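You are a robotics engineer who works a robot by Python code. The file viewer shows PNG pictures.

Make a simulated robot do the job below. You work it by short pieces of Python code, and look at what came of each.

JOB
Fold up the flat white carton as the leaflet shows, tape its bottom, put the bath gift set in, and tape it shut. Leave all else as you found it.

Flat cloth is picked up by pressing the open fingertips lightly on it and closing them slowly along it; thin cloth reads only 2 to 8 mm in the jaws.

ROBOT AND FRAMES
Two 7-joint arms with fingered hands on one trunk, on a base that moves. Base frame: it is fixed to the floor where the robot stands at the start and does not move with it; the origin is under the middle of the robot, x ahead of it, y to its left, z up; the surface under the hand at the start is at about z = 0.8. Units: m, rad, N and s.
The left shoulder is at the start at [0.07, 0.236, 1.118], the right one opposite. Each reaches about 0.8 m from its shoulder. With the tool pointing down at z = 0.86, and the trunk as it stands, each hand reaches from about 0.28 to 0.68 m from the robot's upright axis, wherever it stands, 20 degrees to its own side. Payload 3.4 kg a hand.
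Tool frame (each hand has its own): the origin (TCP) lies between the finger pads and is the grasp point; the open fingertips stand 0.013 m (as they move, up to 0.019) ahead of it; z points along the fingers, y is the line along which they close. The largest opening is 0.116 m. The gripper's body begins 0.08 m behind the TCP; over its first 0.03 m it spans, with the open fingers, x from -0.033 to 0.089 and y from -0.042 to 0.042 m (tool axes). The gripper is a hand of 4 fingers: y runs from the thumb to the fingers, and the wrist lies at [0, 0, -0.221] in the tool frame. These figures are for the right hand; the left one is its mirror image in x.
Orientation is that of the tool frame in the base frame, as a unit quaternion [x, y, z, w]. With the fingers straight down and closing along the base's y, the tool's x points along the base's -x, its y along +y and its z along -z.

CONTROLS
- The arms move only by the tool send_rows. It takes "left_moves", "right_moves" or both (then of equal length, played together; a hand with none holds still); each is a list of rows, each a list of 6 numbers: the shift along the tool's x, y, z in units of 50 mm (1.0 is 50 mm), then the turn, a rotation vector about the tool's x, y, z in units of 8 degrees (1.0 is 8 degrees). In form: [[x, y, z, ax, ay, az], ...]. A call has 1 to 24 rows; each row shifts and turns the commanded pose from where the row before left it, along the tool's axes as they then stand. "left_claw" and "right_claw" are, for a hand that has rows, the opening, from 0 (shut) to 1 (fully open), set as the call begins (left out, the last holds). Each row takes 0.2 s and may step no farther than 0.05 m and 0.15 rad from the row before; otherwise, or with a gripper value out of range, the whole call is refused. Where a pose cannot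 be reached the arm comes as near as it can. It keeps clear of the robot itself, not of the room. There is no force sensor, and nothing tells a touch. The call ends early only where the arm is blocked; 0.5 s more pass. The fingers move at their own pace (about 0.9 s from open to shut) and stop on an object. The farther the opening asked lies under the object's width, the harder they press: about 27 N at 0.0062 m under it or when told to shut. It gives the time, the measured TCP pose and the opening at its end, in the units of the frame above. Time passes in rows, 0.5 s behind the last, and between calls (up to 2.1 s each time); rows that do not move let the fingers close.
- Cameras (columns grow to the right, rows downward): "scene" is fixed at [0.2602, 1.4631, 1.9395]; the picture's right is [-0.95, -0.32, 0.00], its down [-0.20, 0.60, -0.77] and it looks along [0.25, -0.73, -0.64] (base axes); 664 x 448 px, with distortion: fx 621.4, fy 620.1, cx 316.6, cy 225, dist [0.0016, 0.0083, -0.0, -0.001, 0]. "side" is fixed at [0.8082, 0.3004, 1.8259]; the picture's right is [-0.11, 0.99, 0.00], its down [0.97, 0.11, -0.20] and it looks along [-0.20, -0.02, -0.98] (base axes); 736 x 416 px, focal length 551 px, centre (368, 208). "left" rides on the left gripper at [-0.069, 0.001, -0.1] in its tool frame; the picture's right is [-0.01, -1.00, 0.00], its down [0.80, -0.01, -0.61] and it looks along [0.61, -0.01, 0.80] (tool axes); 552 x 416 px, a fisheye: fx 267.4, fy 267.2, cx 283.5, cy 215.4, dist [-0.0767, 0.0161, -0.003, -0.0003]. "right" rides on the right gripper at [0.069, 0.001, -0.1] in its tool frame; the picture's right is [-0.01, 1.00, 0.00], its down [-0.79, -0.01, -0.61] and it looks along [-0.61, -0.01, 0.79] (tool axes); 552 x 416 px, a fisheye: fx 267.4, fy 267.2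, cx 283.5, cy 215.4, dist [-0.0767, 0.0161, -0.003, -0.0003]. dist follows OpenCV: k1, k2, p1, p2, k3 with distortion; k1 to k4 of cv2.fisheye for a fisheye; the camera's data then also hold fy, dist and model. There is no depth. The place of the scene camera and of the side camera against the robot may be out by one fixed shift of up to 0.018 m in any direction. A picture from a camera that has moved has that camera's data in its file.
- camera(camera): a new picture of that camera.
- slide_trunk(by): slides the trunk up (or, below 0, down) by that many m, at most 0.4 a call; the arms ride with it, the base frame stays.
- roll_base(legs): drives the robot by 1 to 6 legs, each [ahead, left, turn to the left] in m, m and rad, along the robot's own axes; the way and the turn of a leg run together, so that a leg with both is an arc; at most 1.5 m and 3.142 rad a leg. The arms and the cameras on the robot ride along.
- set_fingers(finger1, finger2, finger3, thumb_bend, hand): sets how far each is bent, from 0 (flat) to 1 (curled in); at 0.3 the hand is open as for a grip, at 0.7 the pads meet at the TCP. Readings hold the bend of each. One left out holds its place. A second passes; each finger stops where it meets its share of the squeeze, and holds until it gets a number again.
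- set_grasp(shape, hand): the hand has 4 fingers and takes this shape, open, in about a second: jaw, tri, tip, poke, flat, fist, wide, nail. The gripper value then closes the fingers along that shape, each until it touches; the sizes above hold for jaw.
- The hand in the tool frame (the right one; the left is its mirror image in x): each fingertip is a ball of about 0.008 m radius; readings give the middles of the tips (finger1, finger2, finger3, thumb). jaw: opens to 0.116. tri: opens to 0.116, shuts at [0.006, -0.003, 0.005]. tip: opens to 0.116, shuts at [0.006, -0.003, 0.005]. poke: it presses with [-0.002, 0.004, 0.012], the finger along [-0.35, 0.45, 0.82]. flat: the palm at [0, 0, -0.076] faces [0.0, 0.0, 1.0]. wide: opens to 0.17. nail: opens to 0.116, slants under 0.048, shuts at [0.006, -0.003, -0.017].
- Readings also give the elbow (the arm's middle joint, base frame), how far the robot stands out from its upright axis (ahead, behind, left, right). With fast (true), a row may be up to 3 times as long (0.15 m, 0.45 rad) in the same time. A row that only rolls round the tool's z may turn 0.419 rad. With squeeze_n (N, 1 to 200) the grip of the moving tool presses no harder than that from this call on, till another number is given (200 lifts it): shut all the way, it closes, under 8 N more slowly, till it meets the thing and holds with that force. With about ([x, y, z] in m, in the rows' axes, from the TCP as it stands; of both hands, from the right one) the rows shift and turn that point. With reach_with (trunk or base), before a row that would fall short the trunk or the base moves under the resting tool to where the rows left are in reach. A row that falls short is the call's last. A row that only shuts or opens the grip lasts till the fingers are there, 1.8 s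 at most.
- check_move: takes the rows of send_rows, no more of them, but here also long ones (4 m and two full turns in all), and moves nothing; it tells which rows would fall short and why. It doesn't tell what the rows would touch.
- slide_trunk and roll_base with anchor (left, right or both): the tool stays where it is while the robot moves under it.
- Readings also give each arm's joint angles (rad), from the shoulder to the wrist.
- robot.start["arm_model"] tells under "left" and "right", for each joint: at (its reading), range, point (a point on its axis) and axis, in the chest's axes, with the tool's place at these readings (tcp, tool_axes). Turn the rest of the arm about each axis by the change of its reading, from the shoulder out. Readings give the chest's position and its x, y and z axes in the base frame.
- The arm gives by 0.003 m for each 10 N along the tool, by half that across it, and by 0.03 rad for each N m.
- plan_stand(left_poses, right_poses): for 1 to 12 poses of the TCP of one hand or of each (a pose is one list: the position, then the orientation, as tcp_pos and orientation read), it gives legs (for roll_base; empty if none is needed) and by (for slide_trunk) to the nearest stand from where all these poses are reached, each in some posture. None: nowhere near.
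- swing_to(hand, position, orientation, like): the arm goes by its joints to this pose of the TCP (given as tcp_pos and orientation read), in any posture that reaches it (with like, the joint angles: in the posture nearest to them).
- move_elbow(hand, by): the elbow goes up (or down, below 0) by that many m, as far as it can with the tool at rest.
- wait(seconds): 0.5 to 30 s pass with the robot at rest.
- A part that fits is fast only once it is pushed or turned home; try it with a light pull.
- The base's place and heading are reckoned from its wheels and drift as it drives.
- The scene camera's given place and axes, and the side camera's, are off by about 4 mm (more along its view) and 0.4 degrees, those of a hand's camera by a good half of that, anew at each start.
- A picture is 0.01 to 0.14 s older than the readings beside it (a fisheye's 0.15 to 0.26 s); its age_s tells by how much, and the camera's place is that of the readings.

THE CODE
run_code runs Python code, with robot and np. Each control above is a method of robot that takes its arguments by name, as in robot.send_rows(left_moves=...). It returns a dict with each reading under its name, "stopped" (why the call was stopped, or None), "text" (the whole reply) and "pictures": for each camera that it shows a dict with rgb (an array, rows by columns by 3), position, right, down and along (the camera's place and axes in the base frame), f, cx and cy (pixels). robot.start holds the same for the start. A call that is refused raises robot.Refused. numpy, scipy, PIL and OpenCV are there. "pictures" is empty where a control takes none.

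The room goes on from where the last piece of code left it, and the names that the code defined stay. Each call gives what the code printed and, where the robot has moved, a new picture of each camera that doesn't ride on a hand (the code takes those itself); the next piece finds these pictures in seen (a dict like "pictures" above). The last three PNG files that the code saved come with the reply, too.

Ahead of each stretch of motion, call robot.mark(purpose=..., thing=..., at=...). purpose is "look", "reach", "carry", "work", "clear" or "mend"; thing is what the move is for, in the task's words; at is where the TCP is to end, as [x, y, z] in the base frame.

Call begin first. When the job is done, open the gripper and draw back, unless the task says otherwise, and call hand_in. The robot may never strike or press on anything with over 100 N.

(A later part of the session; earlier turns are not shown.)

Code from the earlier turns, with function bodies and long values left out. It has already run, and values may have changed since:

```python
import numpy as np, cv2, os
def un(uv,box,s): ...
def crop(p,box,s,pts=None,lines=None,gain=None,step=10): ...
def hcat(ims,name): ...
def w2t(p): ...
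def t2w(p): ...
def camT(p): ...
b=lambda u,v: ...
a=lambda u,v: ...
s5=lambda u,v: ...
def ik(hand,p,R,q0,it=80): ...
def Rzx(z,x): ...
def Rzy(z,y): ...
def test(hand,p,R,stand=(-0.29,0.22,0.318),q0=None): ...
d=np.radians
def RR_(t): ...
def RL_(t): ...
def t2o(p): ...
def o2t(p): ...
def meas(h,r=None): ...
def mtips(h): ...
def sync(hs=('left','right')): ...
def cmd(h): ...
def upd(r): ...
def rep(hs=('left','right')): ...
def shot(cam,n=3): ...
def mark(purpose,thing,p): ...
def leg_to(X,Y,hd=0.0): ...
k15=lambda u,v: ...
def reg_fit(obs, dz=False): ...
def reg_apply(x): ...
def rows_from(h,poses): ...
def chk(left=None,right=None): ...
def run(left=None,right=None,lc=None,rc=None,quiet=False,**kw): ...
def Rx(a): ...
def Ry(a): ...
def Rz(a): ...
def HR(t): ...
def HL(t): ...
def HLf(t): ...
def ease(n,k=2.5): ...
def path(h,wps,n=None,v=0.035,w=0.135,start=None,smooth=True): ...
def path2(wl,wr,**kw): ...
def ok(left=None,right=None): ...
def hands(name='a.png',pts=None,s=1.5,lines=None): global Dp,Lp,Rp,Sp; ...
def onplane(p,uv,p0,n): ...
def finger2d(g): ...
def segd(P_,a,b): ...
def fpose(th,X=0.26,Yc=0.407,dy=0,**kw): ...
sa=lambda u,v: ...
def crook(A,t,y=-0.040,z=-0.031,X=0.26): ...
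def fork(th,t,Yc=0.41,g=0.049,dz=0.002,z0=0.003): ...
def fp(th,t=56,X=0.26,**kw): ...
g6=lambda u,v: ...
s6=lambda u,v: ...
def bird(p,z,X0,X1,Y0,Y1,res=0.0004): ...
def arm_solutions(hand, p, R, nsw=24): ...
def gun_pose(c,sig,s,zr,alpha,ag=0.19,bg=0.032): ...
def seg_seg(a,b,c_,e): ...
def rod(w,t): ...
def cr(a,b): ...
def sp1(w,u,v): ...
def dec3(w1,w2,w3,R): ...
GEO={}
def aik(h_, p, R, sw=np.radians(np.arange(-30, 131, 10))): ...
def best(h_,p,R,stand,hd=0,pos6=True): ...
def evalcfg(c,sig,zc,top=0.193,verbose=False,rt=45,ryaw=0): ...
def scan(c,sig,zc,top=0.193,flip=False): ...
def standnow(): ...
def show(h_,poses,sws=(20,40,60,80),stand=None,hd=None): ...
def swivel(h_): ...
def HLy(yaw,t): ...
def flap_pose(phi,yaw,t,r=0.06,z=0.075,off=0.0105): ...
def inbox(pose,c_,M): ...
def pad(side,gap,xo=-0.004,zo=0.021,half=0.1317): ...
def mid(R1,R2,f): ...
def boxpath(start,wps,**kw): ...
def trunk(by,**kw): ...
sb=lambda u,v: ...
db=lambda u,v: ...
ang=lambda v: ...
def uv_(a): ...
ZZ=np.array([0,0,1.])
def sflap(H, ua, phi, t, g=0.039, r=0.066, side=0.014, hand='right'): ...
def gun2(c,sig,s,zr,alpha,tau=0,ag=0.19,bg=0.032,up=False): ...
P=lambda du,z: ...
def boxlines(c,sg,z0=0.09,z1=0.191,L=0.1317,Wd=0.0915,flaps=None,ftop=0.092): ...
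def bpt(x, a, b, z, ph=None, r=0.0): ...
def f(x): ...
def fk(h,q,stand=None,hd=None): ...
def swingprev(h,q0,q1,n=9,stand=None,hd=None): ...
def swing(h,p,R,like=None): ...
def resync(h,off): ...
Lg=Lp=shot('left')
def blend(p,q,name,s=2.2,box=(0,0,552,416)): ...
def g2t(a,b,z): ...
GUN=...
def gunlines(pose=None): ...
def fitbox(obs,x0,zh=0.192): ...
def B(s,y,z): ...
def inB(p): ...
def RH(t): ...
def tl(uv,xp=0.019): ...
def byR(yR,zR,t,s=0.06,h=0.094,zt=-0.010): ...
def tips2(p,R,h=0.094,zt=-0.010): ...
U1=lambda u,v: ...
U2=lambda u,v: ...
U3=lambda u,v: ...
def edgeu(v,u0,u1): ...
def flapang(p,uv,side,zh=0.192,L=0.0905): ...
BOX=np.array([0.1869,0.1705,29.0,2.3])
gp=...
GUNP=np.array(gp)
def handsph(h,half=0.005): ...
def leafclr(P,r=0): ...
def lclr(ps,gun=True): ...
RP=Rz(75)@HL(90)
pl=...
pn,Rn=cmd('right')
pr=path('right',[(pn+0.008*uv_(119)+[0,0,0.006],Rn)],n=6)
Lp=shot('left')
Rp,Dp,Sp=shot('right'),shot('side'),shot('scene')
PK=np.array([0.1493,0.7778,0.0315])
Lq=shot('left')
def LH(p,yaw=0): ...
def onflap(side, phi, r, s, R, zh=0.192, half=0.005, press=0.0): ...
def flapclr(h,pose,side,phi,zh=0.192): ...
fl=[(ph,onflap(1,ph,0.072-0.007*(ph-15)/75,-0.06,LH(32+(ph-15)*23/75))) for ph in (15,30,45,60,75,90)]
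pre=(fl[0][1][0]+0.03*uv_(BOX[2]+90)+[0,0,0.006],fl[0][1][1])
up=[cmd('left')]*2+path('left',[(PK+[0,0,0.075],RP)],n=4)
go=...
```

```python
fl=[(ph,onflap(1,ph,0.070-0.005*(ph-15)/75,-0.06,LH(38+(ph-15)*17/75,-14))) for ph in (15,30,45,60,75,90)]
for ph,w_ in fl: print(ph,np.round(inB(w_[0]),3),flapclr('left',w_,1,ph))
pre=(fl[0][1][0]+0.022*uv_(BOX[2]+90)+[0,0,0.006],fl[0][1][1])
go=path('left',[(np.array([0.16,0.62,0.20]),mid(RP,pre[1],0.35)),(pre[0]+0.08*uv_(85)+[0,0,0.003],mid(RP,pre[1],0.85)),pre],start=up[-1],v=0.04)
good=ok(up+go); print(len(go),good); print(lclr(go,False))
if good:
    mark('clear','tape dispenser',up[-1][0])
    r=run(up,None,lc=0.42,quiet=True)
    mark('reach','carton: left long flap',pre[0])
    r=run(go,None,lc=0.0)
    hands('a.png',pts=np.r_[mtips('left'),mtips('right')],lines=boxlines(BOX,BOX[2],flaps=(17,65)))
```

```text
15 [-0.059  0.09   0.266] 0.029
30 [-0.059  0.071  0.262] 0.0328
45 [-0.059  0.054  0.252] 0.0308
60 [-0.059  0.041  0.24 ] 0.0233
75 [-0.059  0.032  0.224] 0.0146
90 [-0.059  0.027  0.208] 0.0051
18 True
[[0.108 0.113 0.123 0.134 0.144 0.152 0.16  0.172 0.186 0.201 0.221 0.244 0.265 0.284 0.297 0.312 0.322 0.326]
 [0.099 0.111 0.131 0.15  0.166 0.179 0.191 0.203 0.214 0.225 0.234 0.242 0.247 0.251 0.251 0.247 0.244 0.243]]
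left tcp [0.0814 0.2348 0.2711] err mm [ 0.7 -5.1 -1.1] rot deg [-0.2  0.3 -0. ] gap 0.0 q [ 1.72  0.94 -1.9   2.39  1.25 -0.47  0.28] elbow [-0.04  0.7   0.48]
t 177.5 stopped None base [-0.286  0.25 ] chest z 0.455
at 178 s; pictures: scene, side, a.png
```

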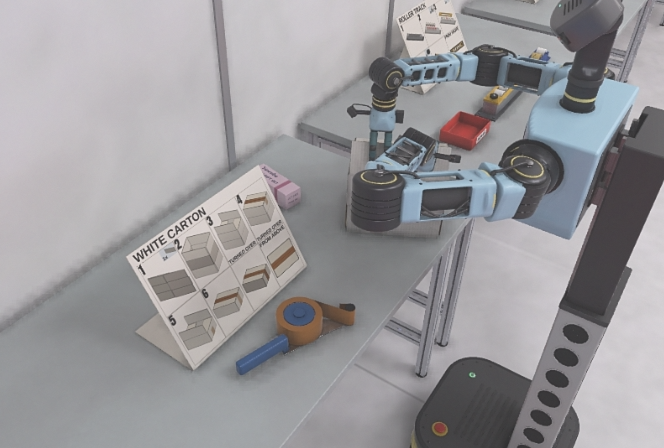

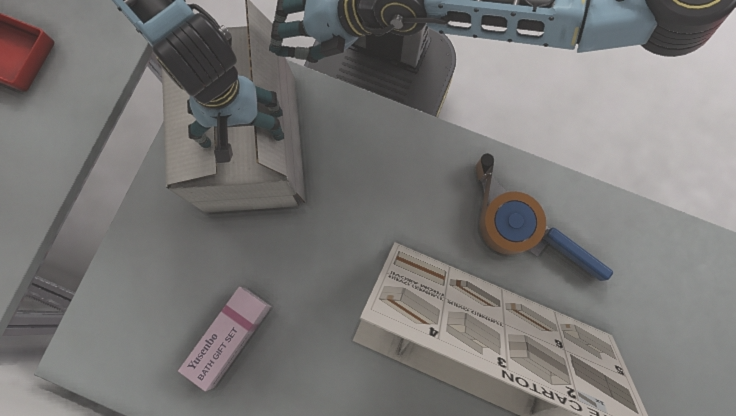

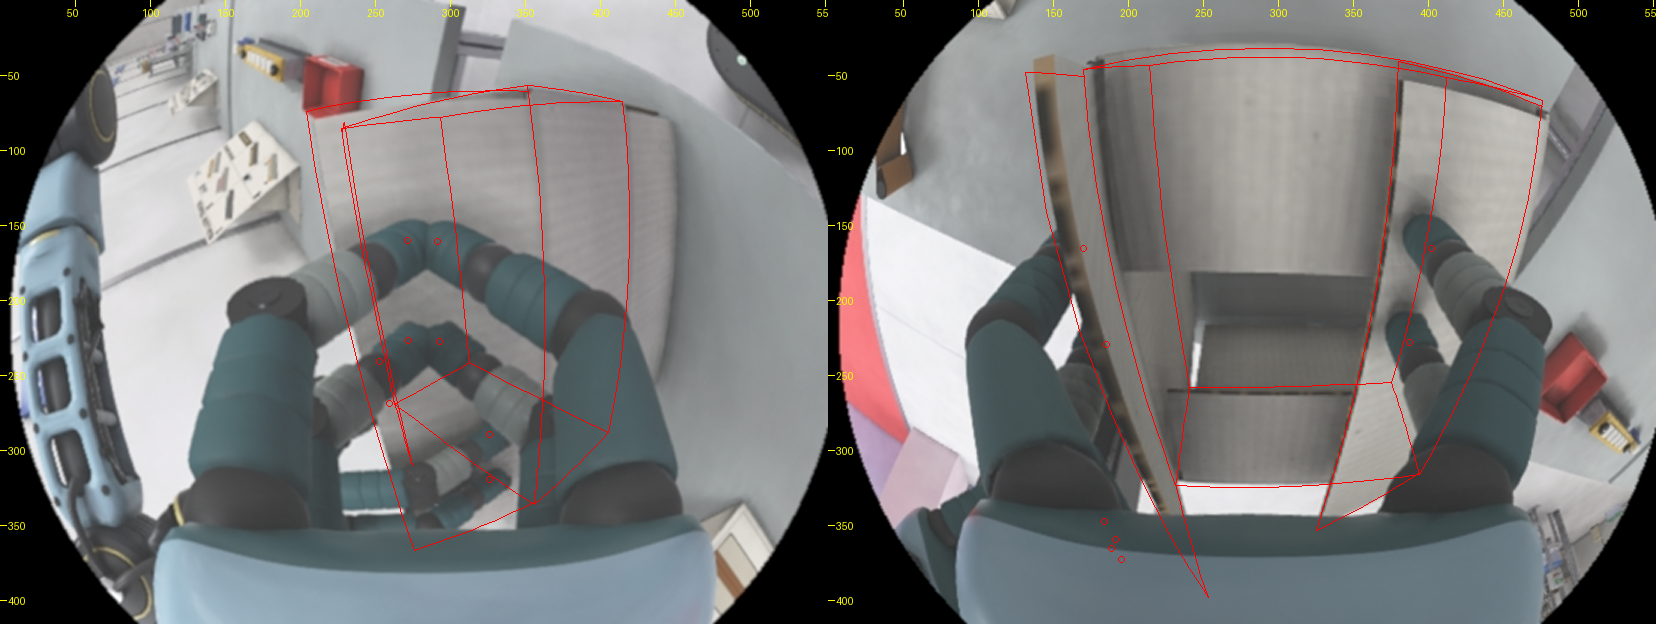

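```python
resync('left',[0.0007,-0.0048,-0.001])
hcat([crop(Lp,(170,40,470,160),3,step=10),crop(Rp,(120,20,500,340),2.2,step=20)],'a.png')
```

```text
at 178 s; pictures: a.png
```

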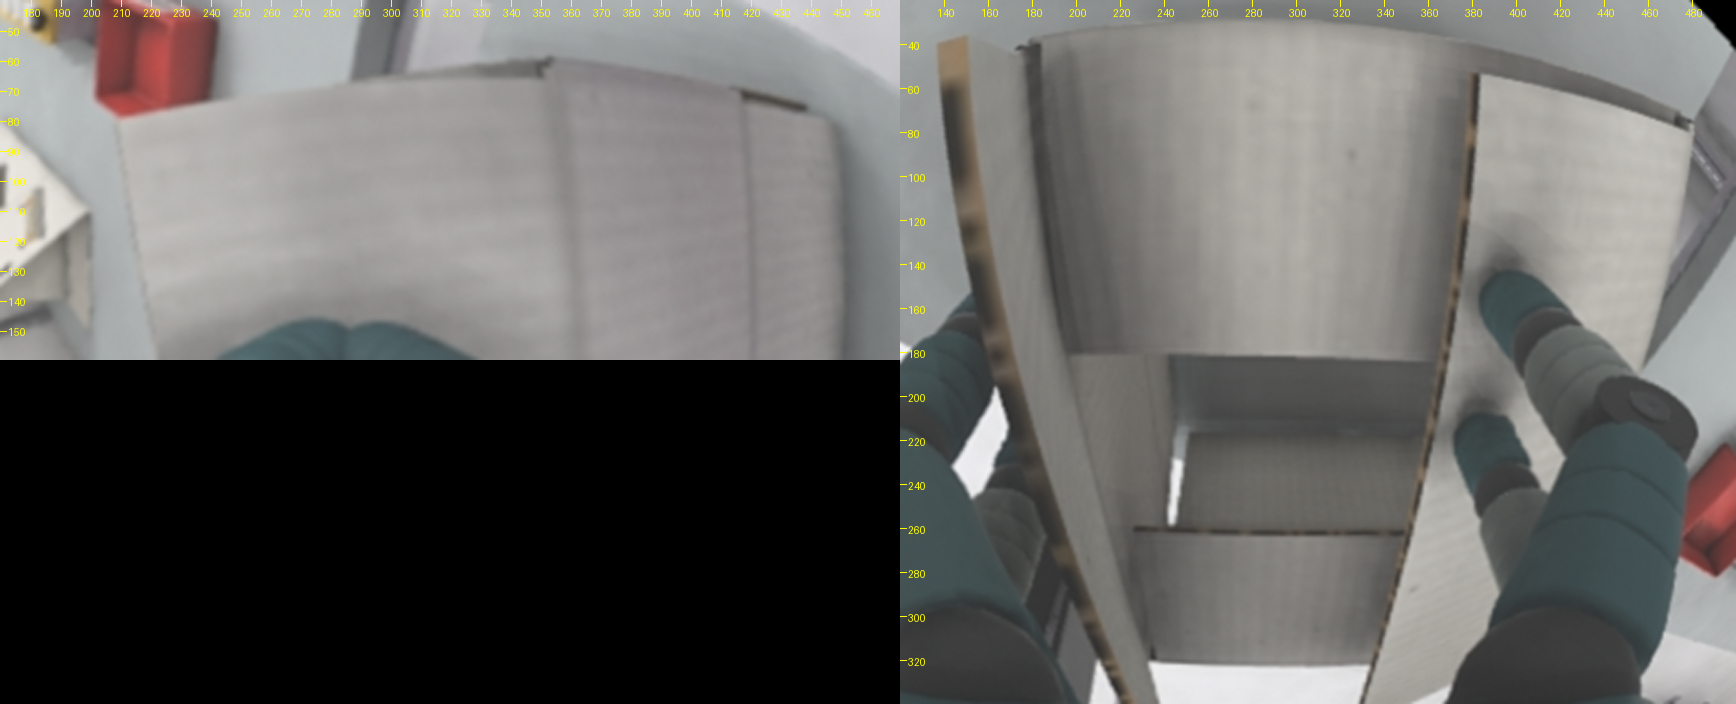

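```python
UL=lambda u,v:un((u,v),(170,40),3); UR=lambda u,v:un((u-900,v),(120,20),2.2)
obs=[(Lp,UL(118,121),-1,1,1),(Lp,UL(548,78),-1,1,0),(Rp,UR(1476,74),1,-1,1),(Rp,UR(953,39),1,1,1),(Rp,UR(1688,126),1,-1,0),(Rp,UR(1022,54),1,1,0),(Rp,UR(1152,660),-1,1,0),
     (Dp,U2(1303,519),1,-1,1),(Dp,U2(1160,558),1,-1,0),(Dp,U2(1429,487),1,1,1),(Dp,U2(1517,530),1,1,0)]
x=fitbox(obs,[0.18,0.17,28,2,17,65,0,0]); print(inB([x[0],x[1],0]))
BOX=np.array(x[:4])
print(np.round(inB(mtips('left')),4),np.round(inB(mtips('right')),4))
fl=[onflap(1,ph,0.070-0.005*(ph-15)/75,-0.06,LH(38+(ph-15)*17/75,-14)) for ph in (15,30,45,60,75,88)]
pl=path('left',fl,v=0.011); print(len(pl),ok(pl))
```

```text
[ 0.1865  0.1695 28.4091  1.9085 17.7549 67.4669 -0.0051 -0.0026] [-2.1 -0.6 -1.8  0.3  0.6 -1.4 -0.4 -1.  -1.5  1.9  0.1  1.7 -2.8  1.6  1.1  0.5  0.7 -1.1 -0.5  0.6 -1.2 -0.  -0.5 -0.3]
[-0.0009 -0.0006  0.    ]
[[-0.0808  0.1045  0.2717]
 [-0.0448  0.0964  0.2721]
 [-0.0431  0.1028  0.2638]
 [-0.08    0.1112  0.2657]] [[ 0.0737 -0.0223  0.2287]
 [ 0.0359 -0.0228  0.2288]
 [ 0.0354  0.0864  0.2279]
 [ 0.0741  0.0854  0.2281]]
13 True
at 178 s; pictures: scene, side
```

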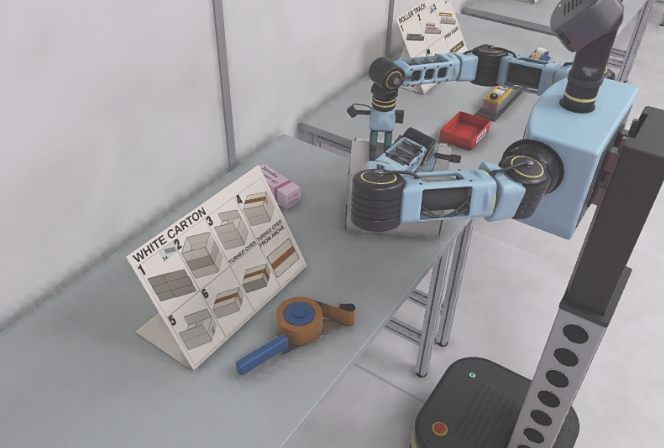

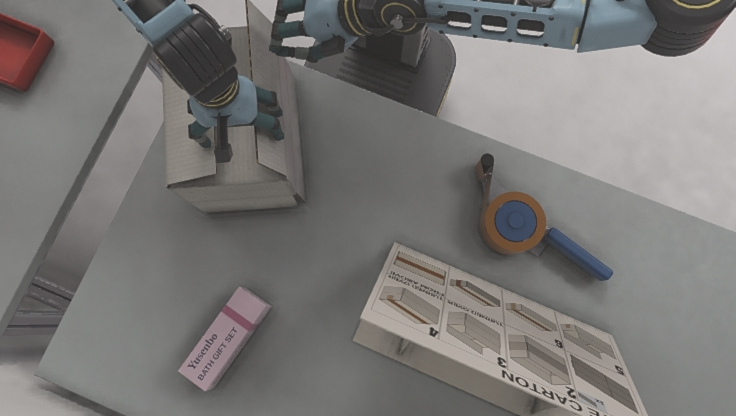

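```python
mark('work','carton: left long flap',fl[-1][0])
r=run(pl,None); rep(('right',))
print(np.round(inB(mtips('left')),4),np.round(inB(mtips('right')),4))
hands('a.png',pts=np.r_[mtips('left'),mtips('right')],lines=boxlines(BOX,BOX[2],flaps=(88,67)))
```

```text
left tcp [0.122  0.1668 0.2112] err mm [1.  1.3 1.3] rot deg [-0.1  0.1  0.2] gap 0.0 q [ 1.72  0.44 -1.9   1.98  1.4  -0.67  0.31] elbow [0.05 0.58 0.48]
t 181.1 stopped None base [-0.286  0.25 ] chest z 0.453
right tcp [0.2198 0.2225 0.2299] err mm [ 1.1 -1.6 -0.1] rot deg [-0.2 -0.2  0.3] gap 0.0792 q [ 1.43  0.29 -1.38  1.42 -1.74  1.7  -0.96] elbow [ 0.06 -0.04  0.42]
t 181.1 stopped None base [-0.286  0.25 ] chest z 0.453
[[-0.0774  0.0257  0.2096]
 [-0.0416  0.0171  0.2102]
 [-0.0393  0.0255  0.2042]
 [-0.0762  0.0337  0.2058]] [[ 0.0729 -0.0155  0.2254]
 [ 0.0356 -0.0168  0.2255]
 [ 0.0358  0.0777  0.2251]
 [ 0.0735  0.0782  0.2251]]
at 181 s; pictures: scene, side, a.png
```

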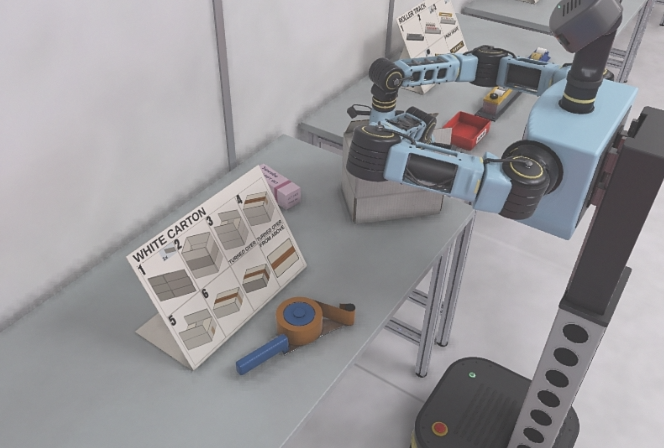

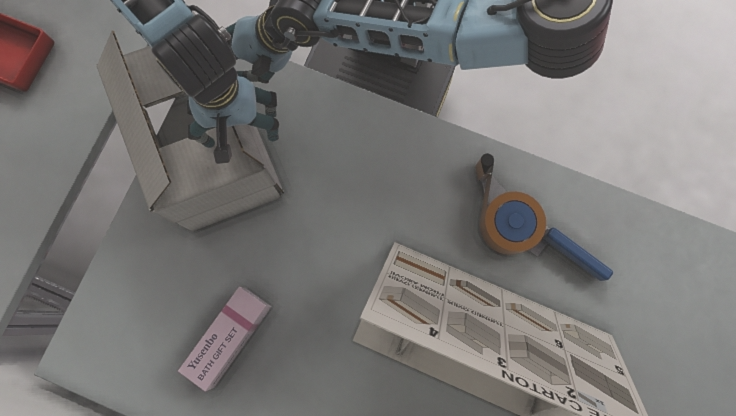

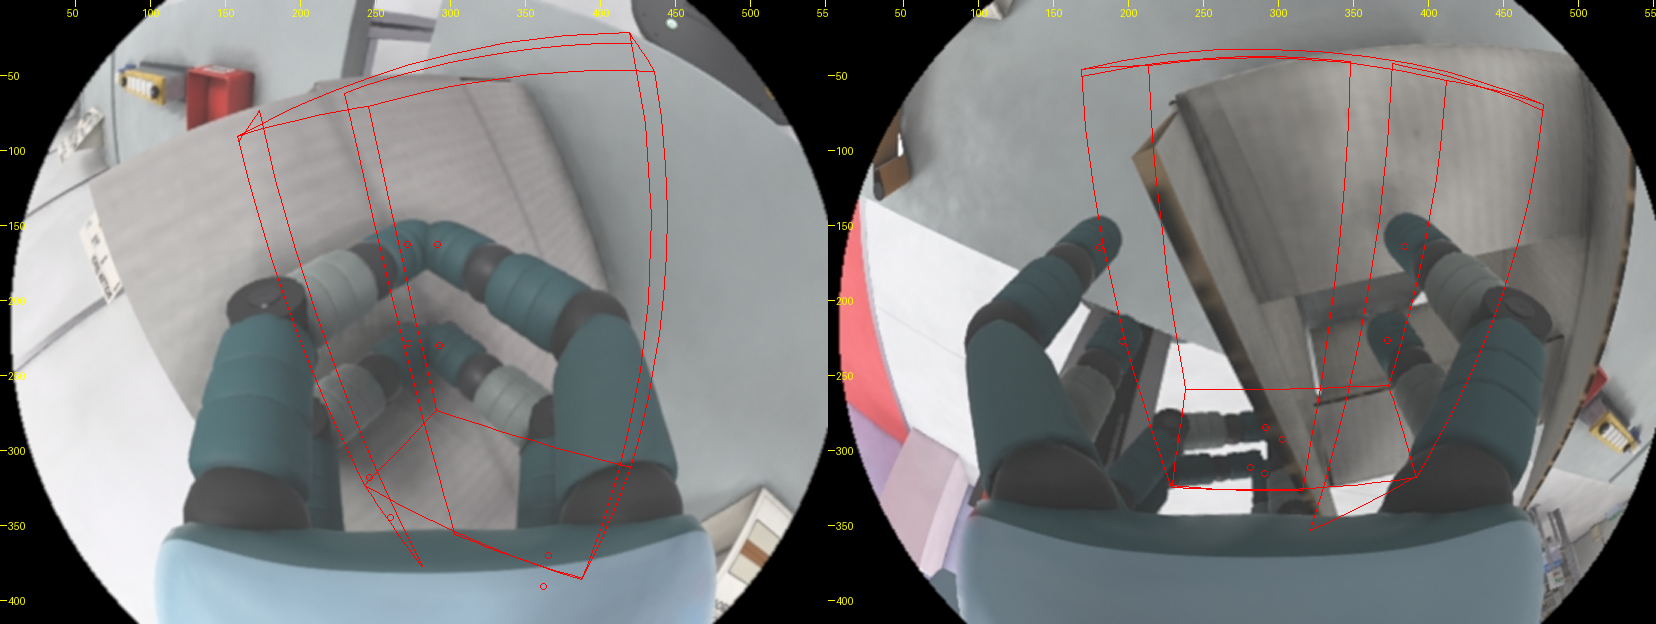

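```python
hcat([crop(Dp,(80,0,320,250),3.6,step=20),crop(Sp,(320,90,490,250),4.5,step=20)],'a.png')
hcat([crop(Lp,(30,20,450,360),1.9,step=20),crop(Rp,(130,10,552,360),1.9,step=20)],'b.png')
```

```text
at 181 s; pictures: a.png, b.png
```

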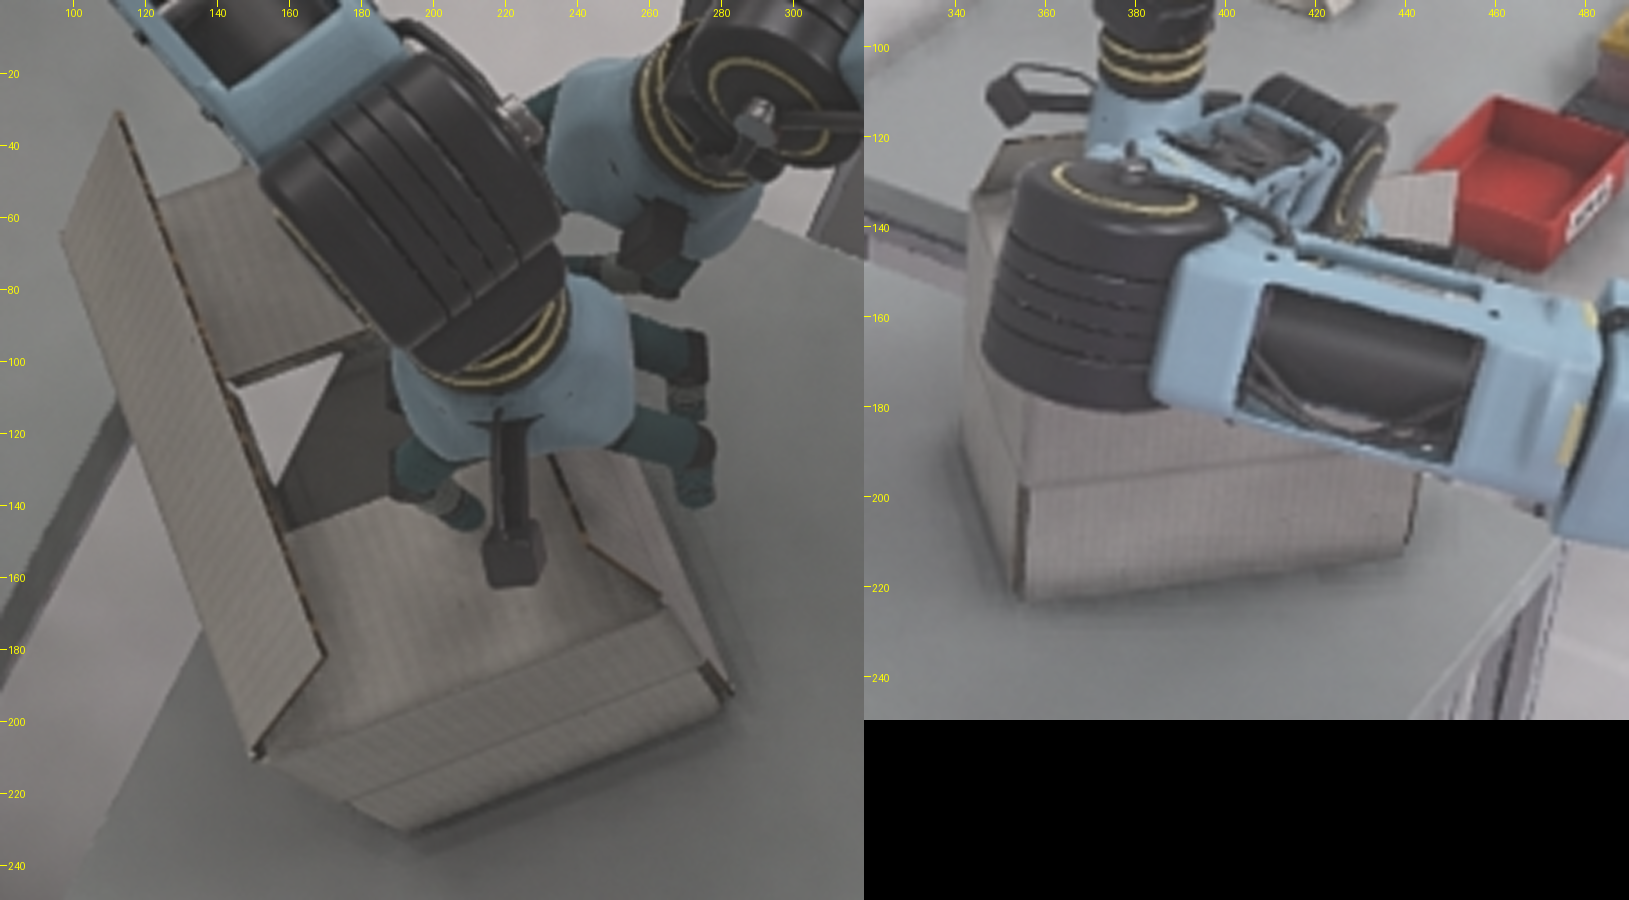

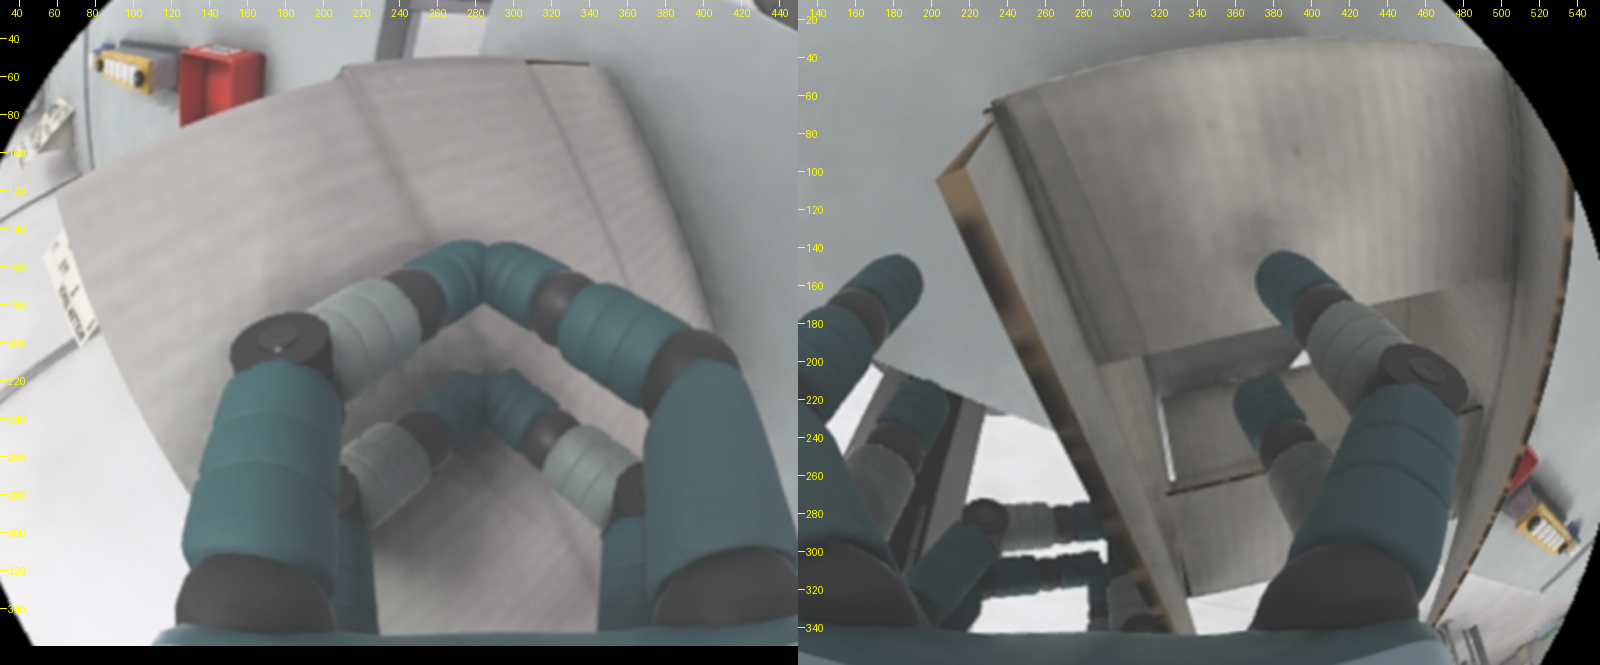

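```python
UD=lambda u,v:un((u,v),(80,0),3.6); US=lambda u,v:un((u-864,v),(320,90),4.5); UL=lambda u,v:un((u,v),(30,20),1.9); UR=lambda u,v:un((u-798,v),(130,10),1.9)
obs=[(Dp,UD(119,112),-1,-1,1),(Dp,UD(325,655),1,-1,1),(Dp,UD(256,748),1,-1,0),(Dp,UD(62,236),-1,-1,0),(Dp,UD(588,543),1,1,1),(Dp,UD(661,598),1,1,0),
     (Lp,UL(56,196),-1,1,1),(Lp,UL(340,78),-1,1,0),(Rp,UR(946,174),1,1,1),(Rp,UR(995,116),1,1,0),(Rp,UR(1188,594),-1,1,0),(Sp,US(1457,171),-1,1,1)]
x=fitbox(obs,[0.21,0.11,45,2,10,40,0,0]); 
BOX=np.array(x[:4]); print([np.round(bpt(x,a*0.1317,b*0.0915,0),3) for a,b in ((-1,-1),(1,-1),(1,1),(-1,1))])
print(np.round(inB(mtips('left')),4),np.round(inB(mtips('right')),4))
```

```text
[ 0.2308  0.1141 46.1045  2.0384  7.1106 39.5782 -0.0048 -0.0037] [-0.4 -1.1  0.5  0.4  0.1  0.4  1.  -0.2 -0.2  0.6 -1.  -0.2 -1.4 -0.5 -0.8  2.1 -0.3 -0.6  0.5  1.9 -1.4  3.7 -1.5 -1.2 -0.5 -0.4]
[array([ 0.203, -0.047,  0.   ]), array([0.386, 0.143, 0.   ]), array([0.258, 0.275, 0.   ]), array([0.076, 0.085, 0.   ])]
[[-0.0568  0.1184  0.2096]
 [-0.0252  0.0993  0.2102]
 [-0.0205  0.1067  0.2042]
 [-0.0532  0.1257  0.2058]] [[0.0739 0.0334 0.2254]
 [0.038  0.0436 0.2255]
 [0.067  0.1335 0.2251]
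 [0.103  0.1225 0.2251]]
at 181 s; pictures: none, as the robot has not moved
```

```python
def gpose(s,zr,alpha,y=0.0,box=None,dyaw=0):
    bx=BOX if box is None else box
    u=uv_(bx[2]+dyaw); a_=np.cos(d(alpha))*u+np.sin(d(alpha))*ZZ; R=Rzx(np.cross(u,ZZ),a_)
    rol=np.array([bx[0],bx[1],zr])+s*uv_(bx[2])+y*uv_(bx[2]+90)
    return rol-R@GUN['rol'],R
st,hd=standnow(); print(st,hd,GEO['left']['dist'].min(),GEO['left']['dist'].max(),GEO['left']['S'])
top=0.194
for sig in (10,15,20,25,30):
  for c in ((0.16,0.16),(0.18,0.14),(0.18,0.17),(0.18,0.20),(0.20,0.17),(0.20,0.20)):
    bx=[c[0],c[1],sig]; o=[]
    for s_,z_,al in ((-0.143,top-0.05,95),(-0.143,top+0.012,92),(0.13,top+0.012,44),(0.143,top-0.05,44)):
        p,R=gpose(s_,z_,al,box=bx); w=p-0.221*R[:,2]-st; o.append((w[0],np.linalg.norm(w-GEO['left']['S']),np.linalg.norm((w-GEO['left']['S'])[:2])))
    o=np.array(o); print(sig,c,'near x %.3f d %.3f %.3f | far d %.3f %.3f horiz %.3f'%(o[0,0],o[0,1],o[1,1],o[2,1],o[3,1],o[3,2]))
```

```text
[-0.2808  0.251   0.4527] 0.06272285995755662 0.23462225779059614 0.5797961973601599 [0.0665 0.2356 0.0004]
10 (0.16, 0.16) near x 0.211 d 0.232 0.214 | far d 0.589 0.614 horiz 0.595
10 (0.18, 0.14) near x 0.231 d 0.257 0.241 | far d 0.611 0.635 horiz 0.618
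10 (0.18, 0.17) near x 0.231 d 0.240 0.223 | far d 0.608 0.632 horiz 0.614
10 (0.18, 0.2) near x 0.231 d 0.225 0.207 | far d 0.606 0.630 horiz 0.613
10 (0.2, 0.17) near x 0.251 d 0.254 0.239 | far d 0.628 0.651 horiz 0.634
10 (0.2, 0.2) near x 0.251 d 0.240 0.224 | far d 0.626 0.650 horiz 0.633
15 (0.16, 0.16) near x 0.196 d 0.237 0.217 | far d 0.564 0.589 horiz 0.570
15 (0.18, 0.14) near x 0.216 d 0.262 0.244 | far d 0.586 0.610 horiz 0.592
15 (0.18, 0.17) near x 0.216 d 0.242 0.223 | far d 0.583 0.608 horiz 0.589
15 (0.18, 0.2) near x 0.216 d 0.224 0.205 | far d 0.582 0.607 horiz 0.588
15 (0.2, 0.17) near x 0.236 d 0.255 0.238 | far d 0.603 0.627 horiz 0.609
15 (0.2, 0.2) near x 0.236 d 0.238 0.221 | far d 0.602 0.626 horiz 0.608
20 (0.16, 0.16) near x 0.182 d 0.246 0.225 | far d 0.539 0.563 horiz 0.544
20 (0.18, 0.14) near x 0.202 d 0.270 0.252 | far d 0.560 0.584 horiz 0.565
20 (0.18, 0.17) near x 0.202 d 0.249 0.229 | far d 0.558 0.582 horiz 0.563
20 (0.18, 0.2) near x 0.202 d 0.229 0.208 | far d 0.557 0.582 horiz 0.563
20 (0.2, 0.17) near x 0.222 d 0.260 0.242 | far d 0.578 0.602 horiz 0.583
20 (0.2, 0.2) near x 0.222 d 0.241 0.222 | far d 0.577 0.602 horiz 0.583
25 (0.16, 0.16) near x 0.171 d 0.258 0.237 | far d 0.512 0.537 horiz 0.516
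25 (0.18, 0.14) near x 0.191 d 0.283 0.264 | far d 0.533 0.557 horiz 0.537
25 (0.18, 0.17) near x 0.191 d 0.259 0.239 | far d 0.531 0.556 horiz 0.536
25 (0.18, 0.2) near x 0.191 d 0.238 0.216 | far d 0.532 0.557 horiz 0.537
25 (0.2, 0.17) near x 0.211 d 0.269 0.251 | far d 0.551 0.576 horiz 0.556
25 (0.2, 0.2) near x 0.211 d 0.249 0.229 | far d 0.552 0.576 horiz 0.557
30 (0.16, 0.16) near x 0.161 d 0.274 0.253 | far d 0.485 0.510 horiz 0.488
30 (0.18, 0.14) near x 0.181 d 0.298 0.279 | far d 0.505 0.530 horiz 0.509
30 (0.18, 0.17) near x 0.181 d 0.274 0.253 | far d 0.504 0.530 horiz 0.508
30 (0.18, 0.2) near x 0.181 d 0.250 0.228 | far d 0.505 0.531 horiz 0.510
30 (0.2, 0.17) near x 0.201 d 0.283 0.263 | far d 0.524 0.549 horiz 0.528
30 (0.2, 0.2) near x 0.201 d 0.260 0.240 | far d 0.525 0.550 horiz 0.530
at 181 s; pictures: none, as the robot has not moved
```

```python
BX0=BOX.copy(); BXT=np.array([0.195,0.16,28.0,2.0])
pinch=(B(0.072,0.0865,0.231),RH(0))
BOX=BXT.copy(); w_=onflap(1,5,0.07,-0.03,LH(38,-14)); preL=(w_[0]+0.045*uv_(BOX[2]+85)+[0,0,0.004],w_[1]); BOX=BX0.copy()
pl=path('left',[(cmd('left')[0]+[-0.008,0.04,0.02],mid(cmd('left')[1],preL[1],0.4)),preL],v=0.025)
pr=path('right',[pinch],n=len(pl))
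relP=(Rz(-BX0[2])@(pinch[0]-[BX0[0],BX0[1],0]),Rz(-BX0[2])@pinch[1])
bp=boxpath((np.r_[BX0[:2],0],Rz(BX0[2])),[(np.r_[BXT[:2],0],Rz(BXT[2]))],v=0.012,w=0.05)
pr2=[inbox(relP,c,M) for c,M in bp]
print(len(pl),len(pr2),ok(pl,pr+pr2))
if ok(pl,pr+pr2):
    mark('mend','carton',pinch[0])
    r=run(pl,pr)
    r=run(None,[pinch],rc=0.0,squeeze_n=15); print(np.round(inB(mtips('right')),4))
    hands('a.png',lines=boxlines(BOX,BOX[2],flaps=(3,40)))
```

```text
8 9 True
left tcp [0.1046 0.2823 0.2719] err mm [1.6 3.1 2.2] rot deg [-0.1  0.1 -0.1] gap 0.0 q [ 1.71  1.11 -1.9   2.34  1.66 -0.48 -0.23] elbow [-0.07  0.72  0.47]
right tcp [0.2192 0.2255 0.2314] err mm [ 0.8 -0.5  0.4] rot deg [-0.2  0.  -0.2] gap 0.0792 q [ 1.44  0.28 -1.4   1.4  -1.72  1.68 -1.26] elbow [ 0.06 -0.04  0.43]
t 183.3 stopped None base [-0.286  0.25 ] chest z 0.456
right tcp [0.2192 0.2256 0.231 ] err mm [ 0.9 -0.4 -0. ] rot deg [-0.2  0.  -0.2] gap 0.0001 q [ 1.44  0.28 -1.4   1.4  -1.72  1.68 -1.26] elbow [ 0.06 -0.04  0.43]
t 186.8 stopped None base [-0.286  0.25 ] chest z 0.456
[[0.0913 0.0789 0.2268]
 [0.0534 0.0774 0.2265]
 [0.0538 0.0926 0.227 ]
 [0.0909 0.0924 0.2271]]
at 187 s; pictures: scene, side, a.png
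```

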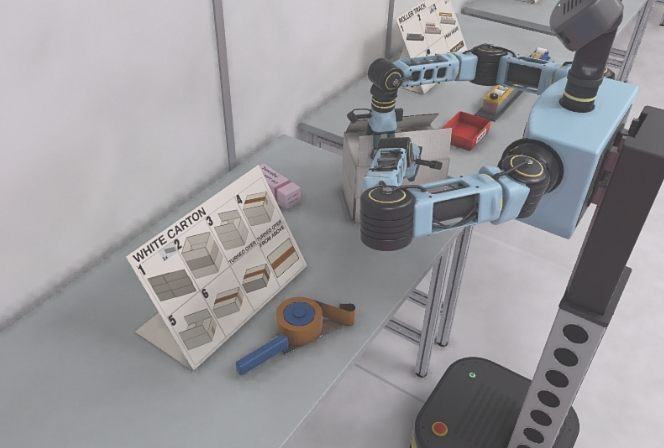

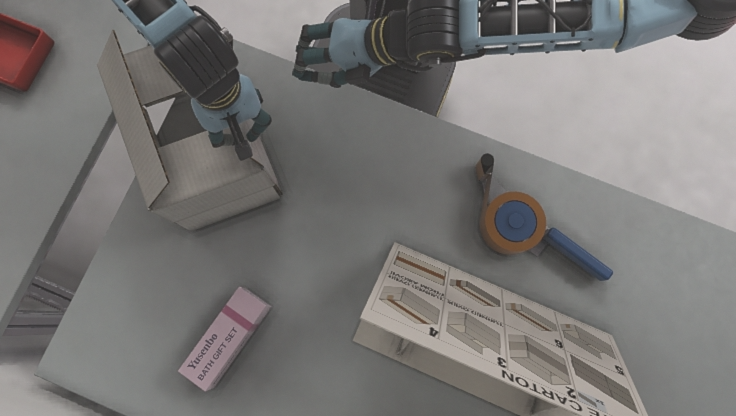

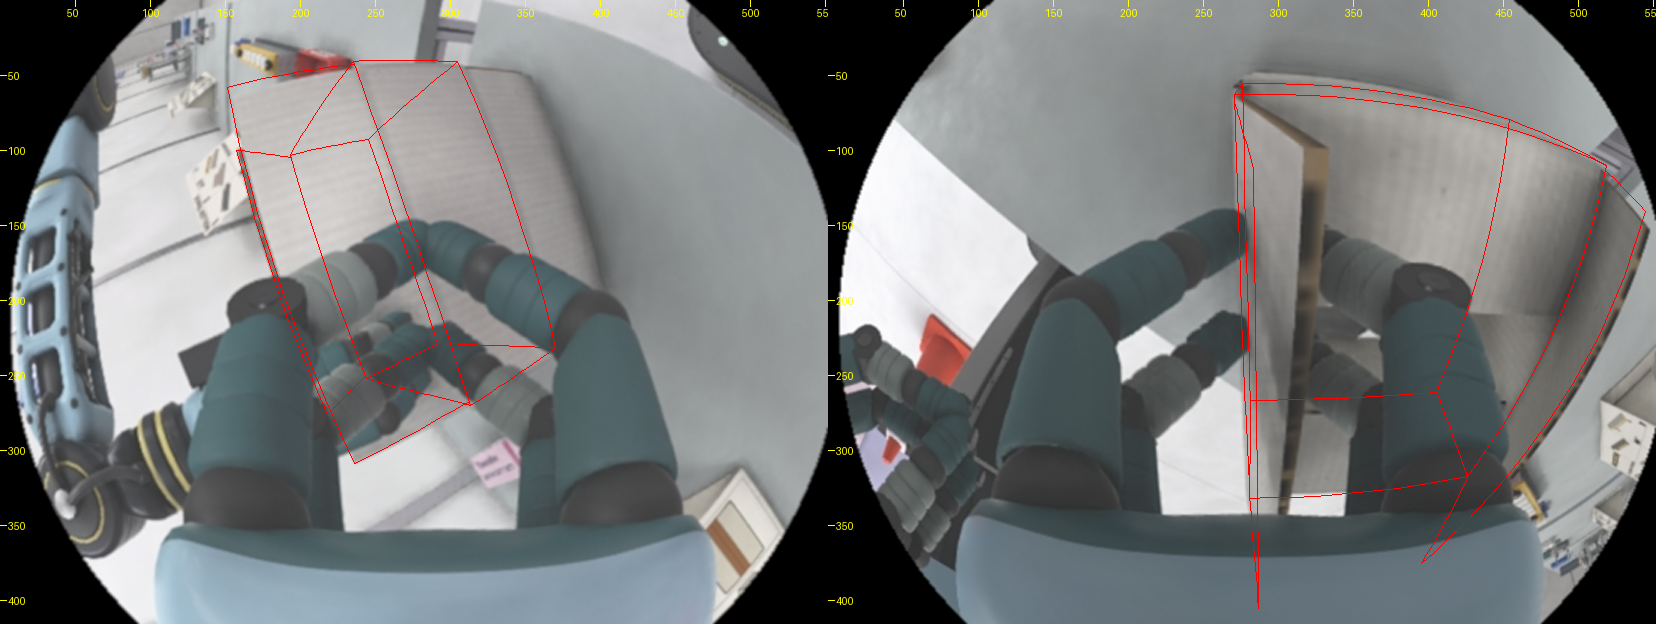

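```python
mark('mend','carton',pr2[-1][0])
r=run(None,pr2)
BOX=BXT.copy()
hands('a.png',lines=boxlines(BOX,BOX[2],flaps=(8,40)))
crop(Dp,(110,0,330,240),3.8,step=20,lines=boxlines(BOX,BOX[2],flaps=(8,40))).save('b.png')
```

```text
right tcp [0.2192 0.2709 0.2314] err mm [1.3 0.7 0.4] rot deg [0.2 0.3 0.3] gap 0.0001 q [ 1.44  0.13 -1.4   1.27 -1.74  1.68 -0.94] elbow [0.06 0.01 0.43]
t 189.0 stopped None base [-0.286  0.25 ] chest z 0.456
at 189 s; pictures: scene, side, a.png, b.png
```

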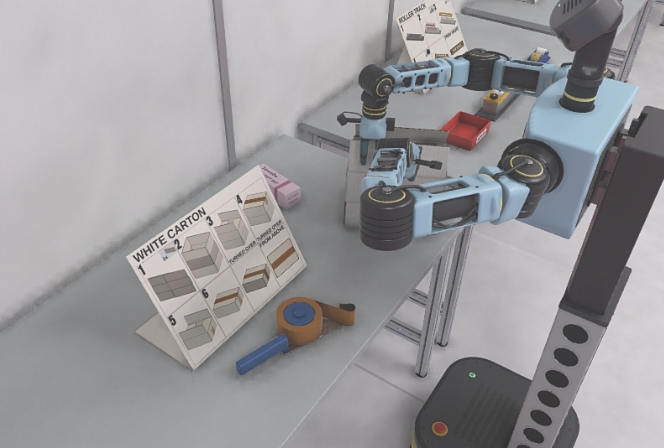

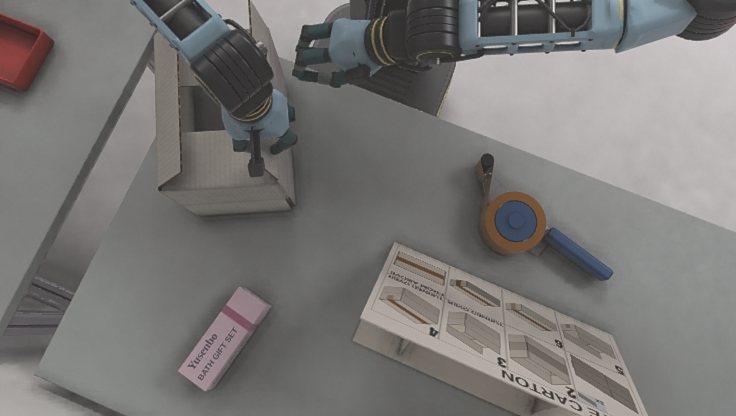

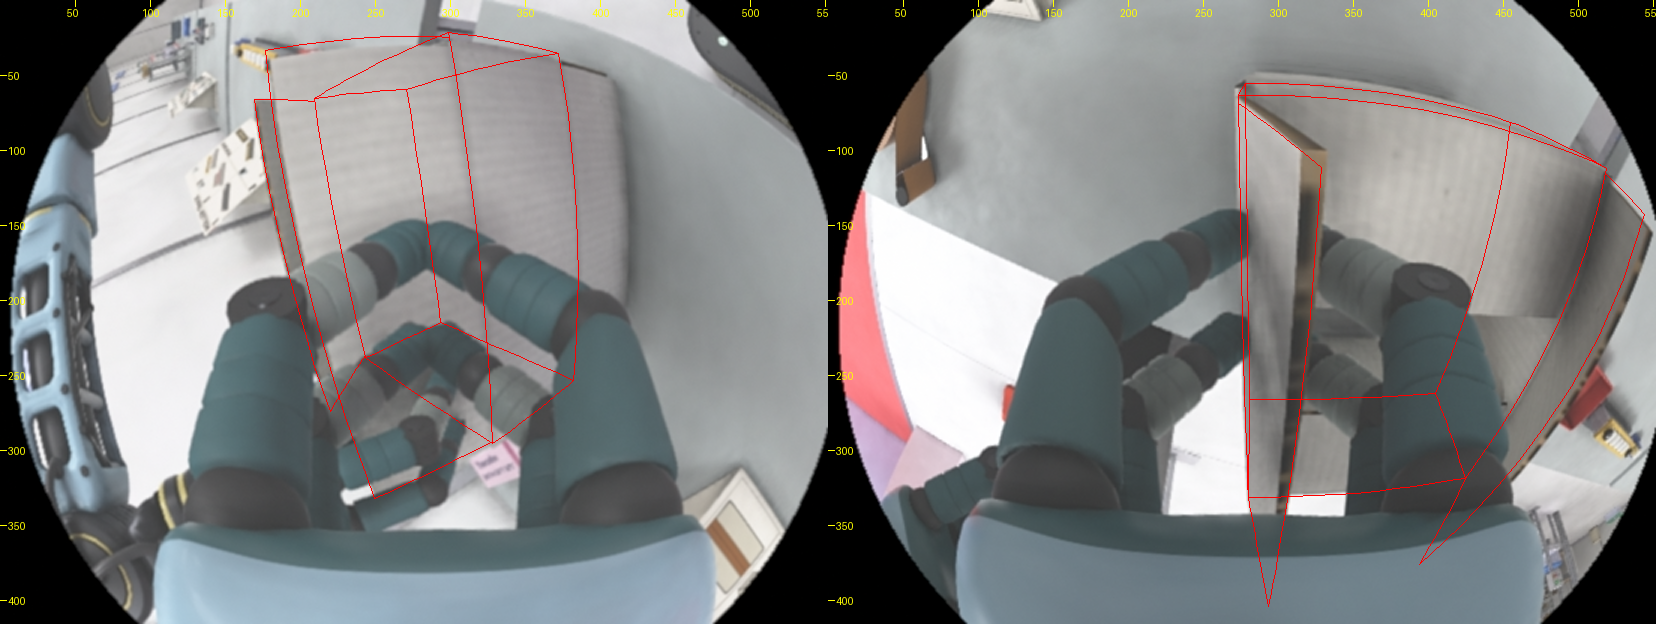

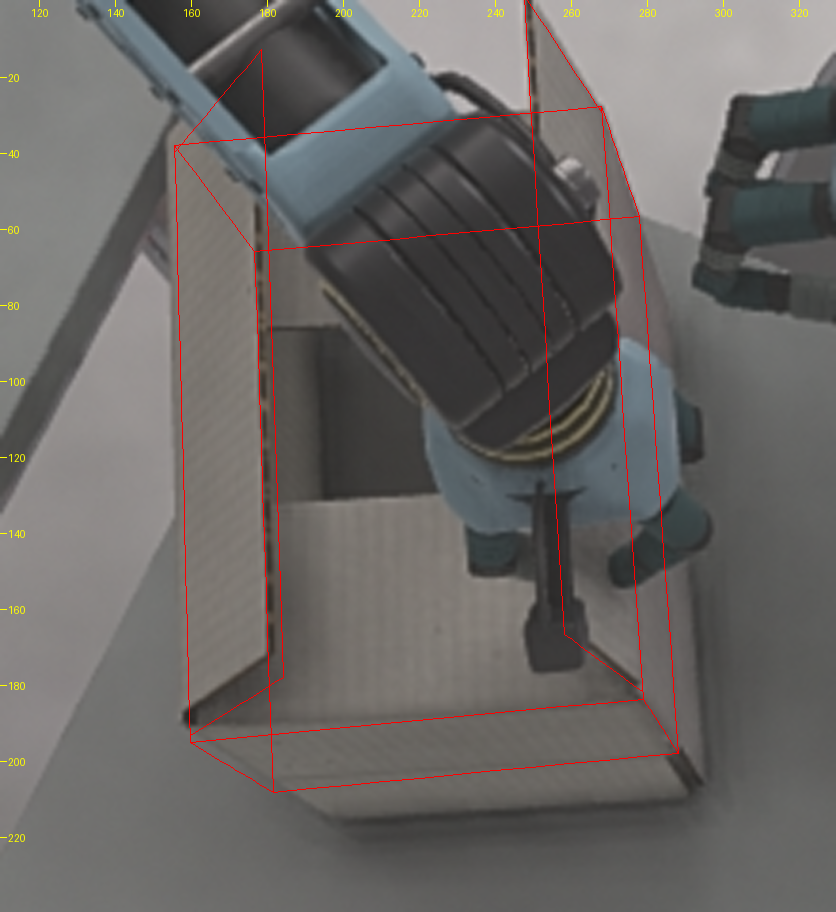

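```python
BOX=np.array([0.195,0.1605,27.5,2.0])
def RHy(p,yaw=25): return Rz(BOX[2]-yaw)@HR(p)@Rz(180)
SR=0.06; SL=0.045
fr=[(ph,onflap(-1,ph,0.064+0.004*(ph-40)/50,SR,RHy(50+(ph-40)*5/50))) for ph in (40,55,70,80,90)]
for ph,w_ in fr: print(ph,np.round(inB(w_[0]),3),flapclr('right',w_,-1,ph))
T4=np.array([[x_,y_,0.004] for x_ in (-0.019,0.019) for y_ in (-0.006,0.006)])
print(np.round(inB(fr[0][1][0]+T4@fr[0][1][1].T),4),np.round(inB(fr[-1][1][0]+T4@fr[-1][1][1].T),4))
show('right',[fr[0][1],fr[-1][1]],(60,80))
fl=[(ph,onflap(1,ph,0.066-0.014*(ph-8)/82,SL,LH(36+(ph-8)*16/82,-5))) for ph in (8,25,45,60,75,90)]
for ph,w_ in fl: print(ph,np.round(inB(w_[0]),3),flapclr('left',w_,1,ph))
show('left',[fl[0][1],fl[-1][1]],(60,80))
def hh(pl_,pr_):
    A=handsph('left'); Bs=handsph('right'); a=pl_[0]+A[:,:3]@pl_[1].T; b=pr_[0]+Bs[:,:3]@pr_[1].T
    return round((np.linalg.norm(a[:,None]-b[None],axis=2)-A[:,3][:,None]-Bs[:,3][None]).min(),4)
seam=(fr[-1][1][0]+0.021*uv_(BOX[2]+90),fr[-1][1][1])
print(hh(fl[-1][1],fr[-1][1]),hh(fl[-1][1],seam))
pn,Rn=cmd('right'); preR=(fr[0][1][0]+0.018*(-0.77*uv_(BOX[2]+90)+0.64*ZZ),fr[0][1][1])
upR=[cmd('right')]*2+path('right',[(pn+[0,0,0.035]-0.004*uv_(BOX[2]+90),Rn),(pn+[0,0,0.076]-0.012*uv_(BOX[2]+90),Rn)],n=5)
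goR=path('right',[(B(0.062,0.0,0.312),mid(Rn,preR[1],0.45)),(B(0.06,-0.05,0.295),mid(Rn,preR[1],0.85)),preR],start=upR[-1],v=0.028,w=0.11)
touchL=(fl[0][1][0]+0.003*uv_(BOX[2]+90),fl[0][1][1])
goL=[cmd('left')]*3+path('left',[(touchL[0]+0.02*uv_(BOX[2]+90),touchL[1]),touchL],n=len(goR)-2)
print([hh(a,b) for a,b in zip(goL,goR)]); print([flapclr('right',w_,-1,40) for w_ in goR])
print(ok(None,upR+goR),ok(goL,None))
```

```text
40 [ 0.059 -0.064  0.255] 0.0322
55 [ 0.059 -0.047  0.245] 0.027
70 [ 0.059 -0.035  0.231] 0.0185
80 [ 0.059 -0.028  0.22 ] 0.012
90 [ 0.059 -0.024  0.208] 0.0051
[[ 0.0447 -0.0491  0.2553]
 [ 0.0408 -0.0574  0.2476]
 [ 0.0792 -0.0652  0.2553]
 [ 0.0753 -0.0735  0.2476]] [[ 0.0449 -0.0095  0.2078]
 [ 0.0407 -0.0184  0.2009]
 [ 0.0793 -0.0256  0.2078]
 [ 0.0751 -0.0345  0.2009]]
[0.277 0.131 0.255] 60:(1.3|1.7 -1.5 2.1) 60:(1.3|-1.4 1.5 -1.1) 80:(1.3|2.0 -1.3 2.0) 80:(1.3|-1.1 1.3 -1.1)
[0.258 0.166 0.208] 60:(1.4|1.6 -1.4 2.2) 60:(1.4|-1.6 1.4 -1.0) 80:(1.4|1.9 -1.2 2.1) 80:(1.4|-1.3 1.2 -1.0)
8 [0.045 0.097 0.262] 0.0238
25 [0.045 0.077 0.257] 0.0278
45 [0.045 0.058 0.245] 0.0308
60 [0.045 0.049 0.233] 0.0224
75 [0.045 0.043 0.221] 0.0128
90 [0.045 0.04  0.208] 0.0024
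[0.19  0.268 0.262] 60:(2.1|1.3 -0.9 -0.2) 60:(2.1|-1.9 0.9 2.9) 80:(2.1|1.4 -0.7 -0.1)
[0.216 0.217 0.208] 60:(1.8|1.1 -1.2 -0.1) 80:(1.8|1.3 -0.9 -0.0)
0.0079 -0.0086
[np.float64(0.044), np.float64(0.0524), np.float64(0.0689), np.float64(0.0843), np.float64(0.0965), np.float64(0.106), np.float64(0.1164), np.float64(0.1287), np.float64(0.143), np.float64(0.1476), np.float64(0.1408)]
[np.float64(0.0851), np.float64(0.0766), np.float64(0.0655), np.float64(0.0583), np.float64(0.0553), np.float64(0.054), np.float64(0.0531), np.float64(0.0548), np.float64(0.0558), np.float64(0.0505), np.float64(0.0483)]
True True
at 189 s; pictures: scene, side
```

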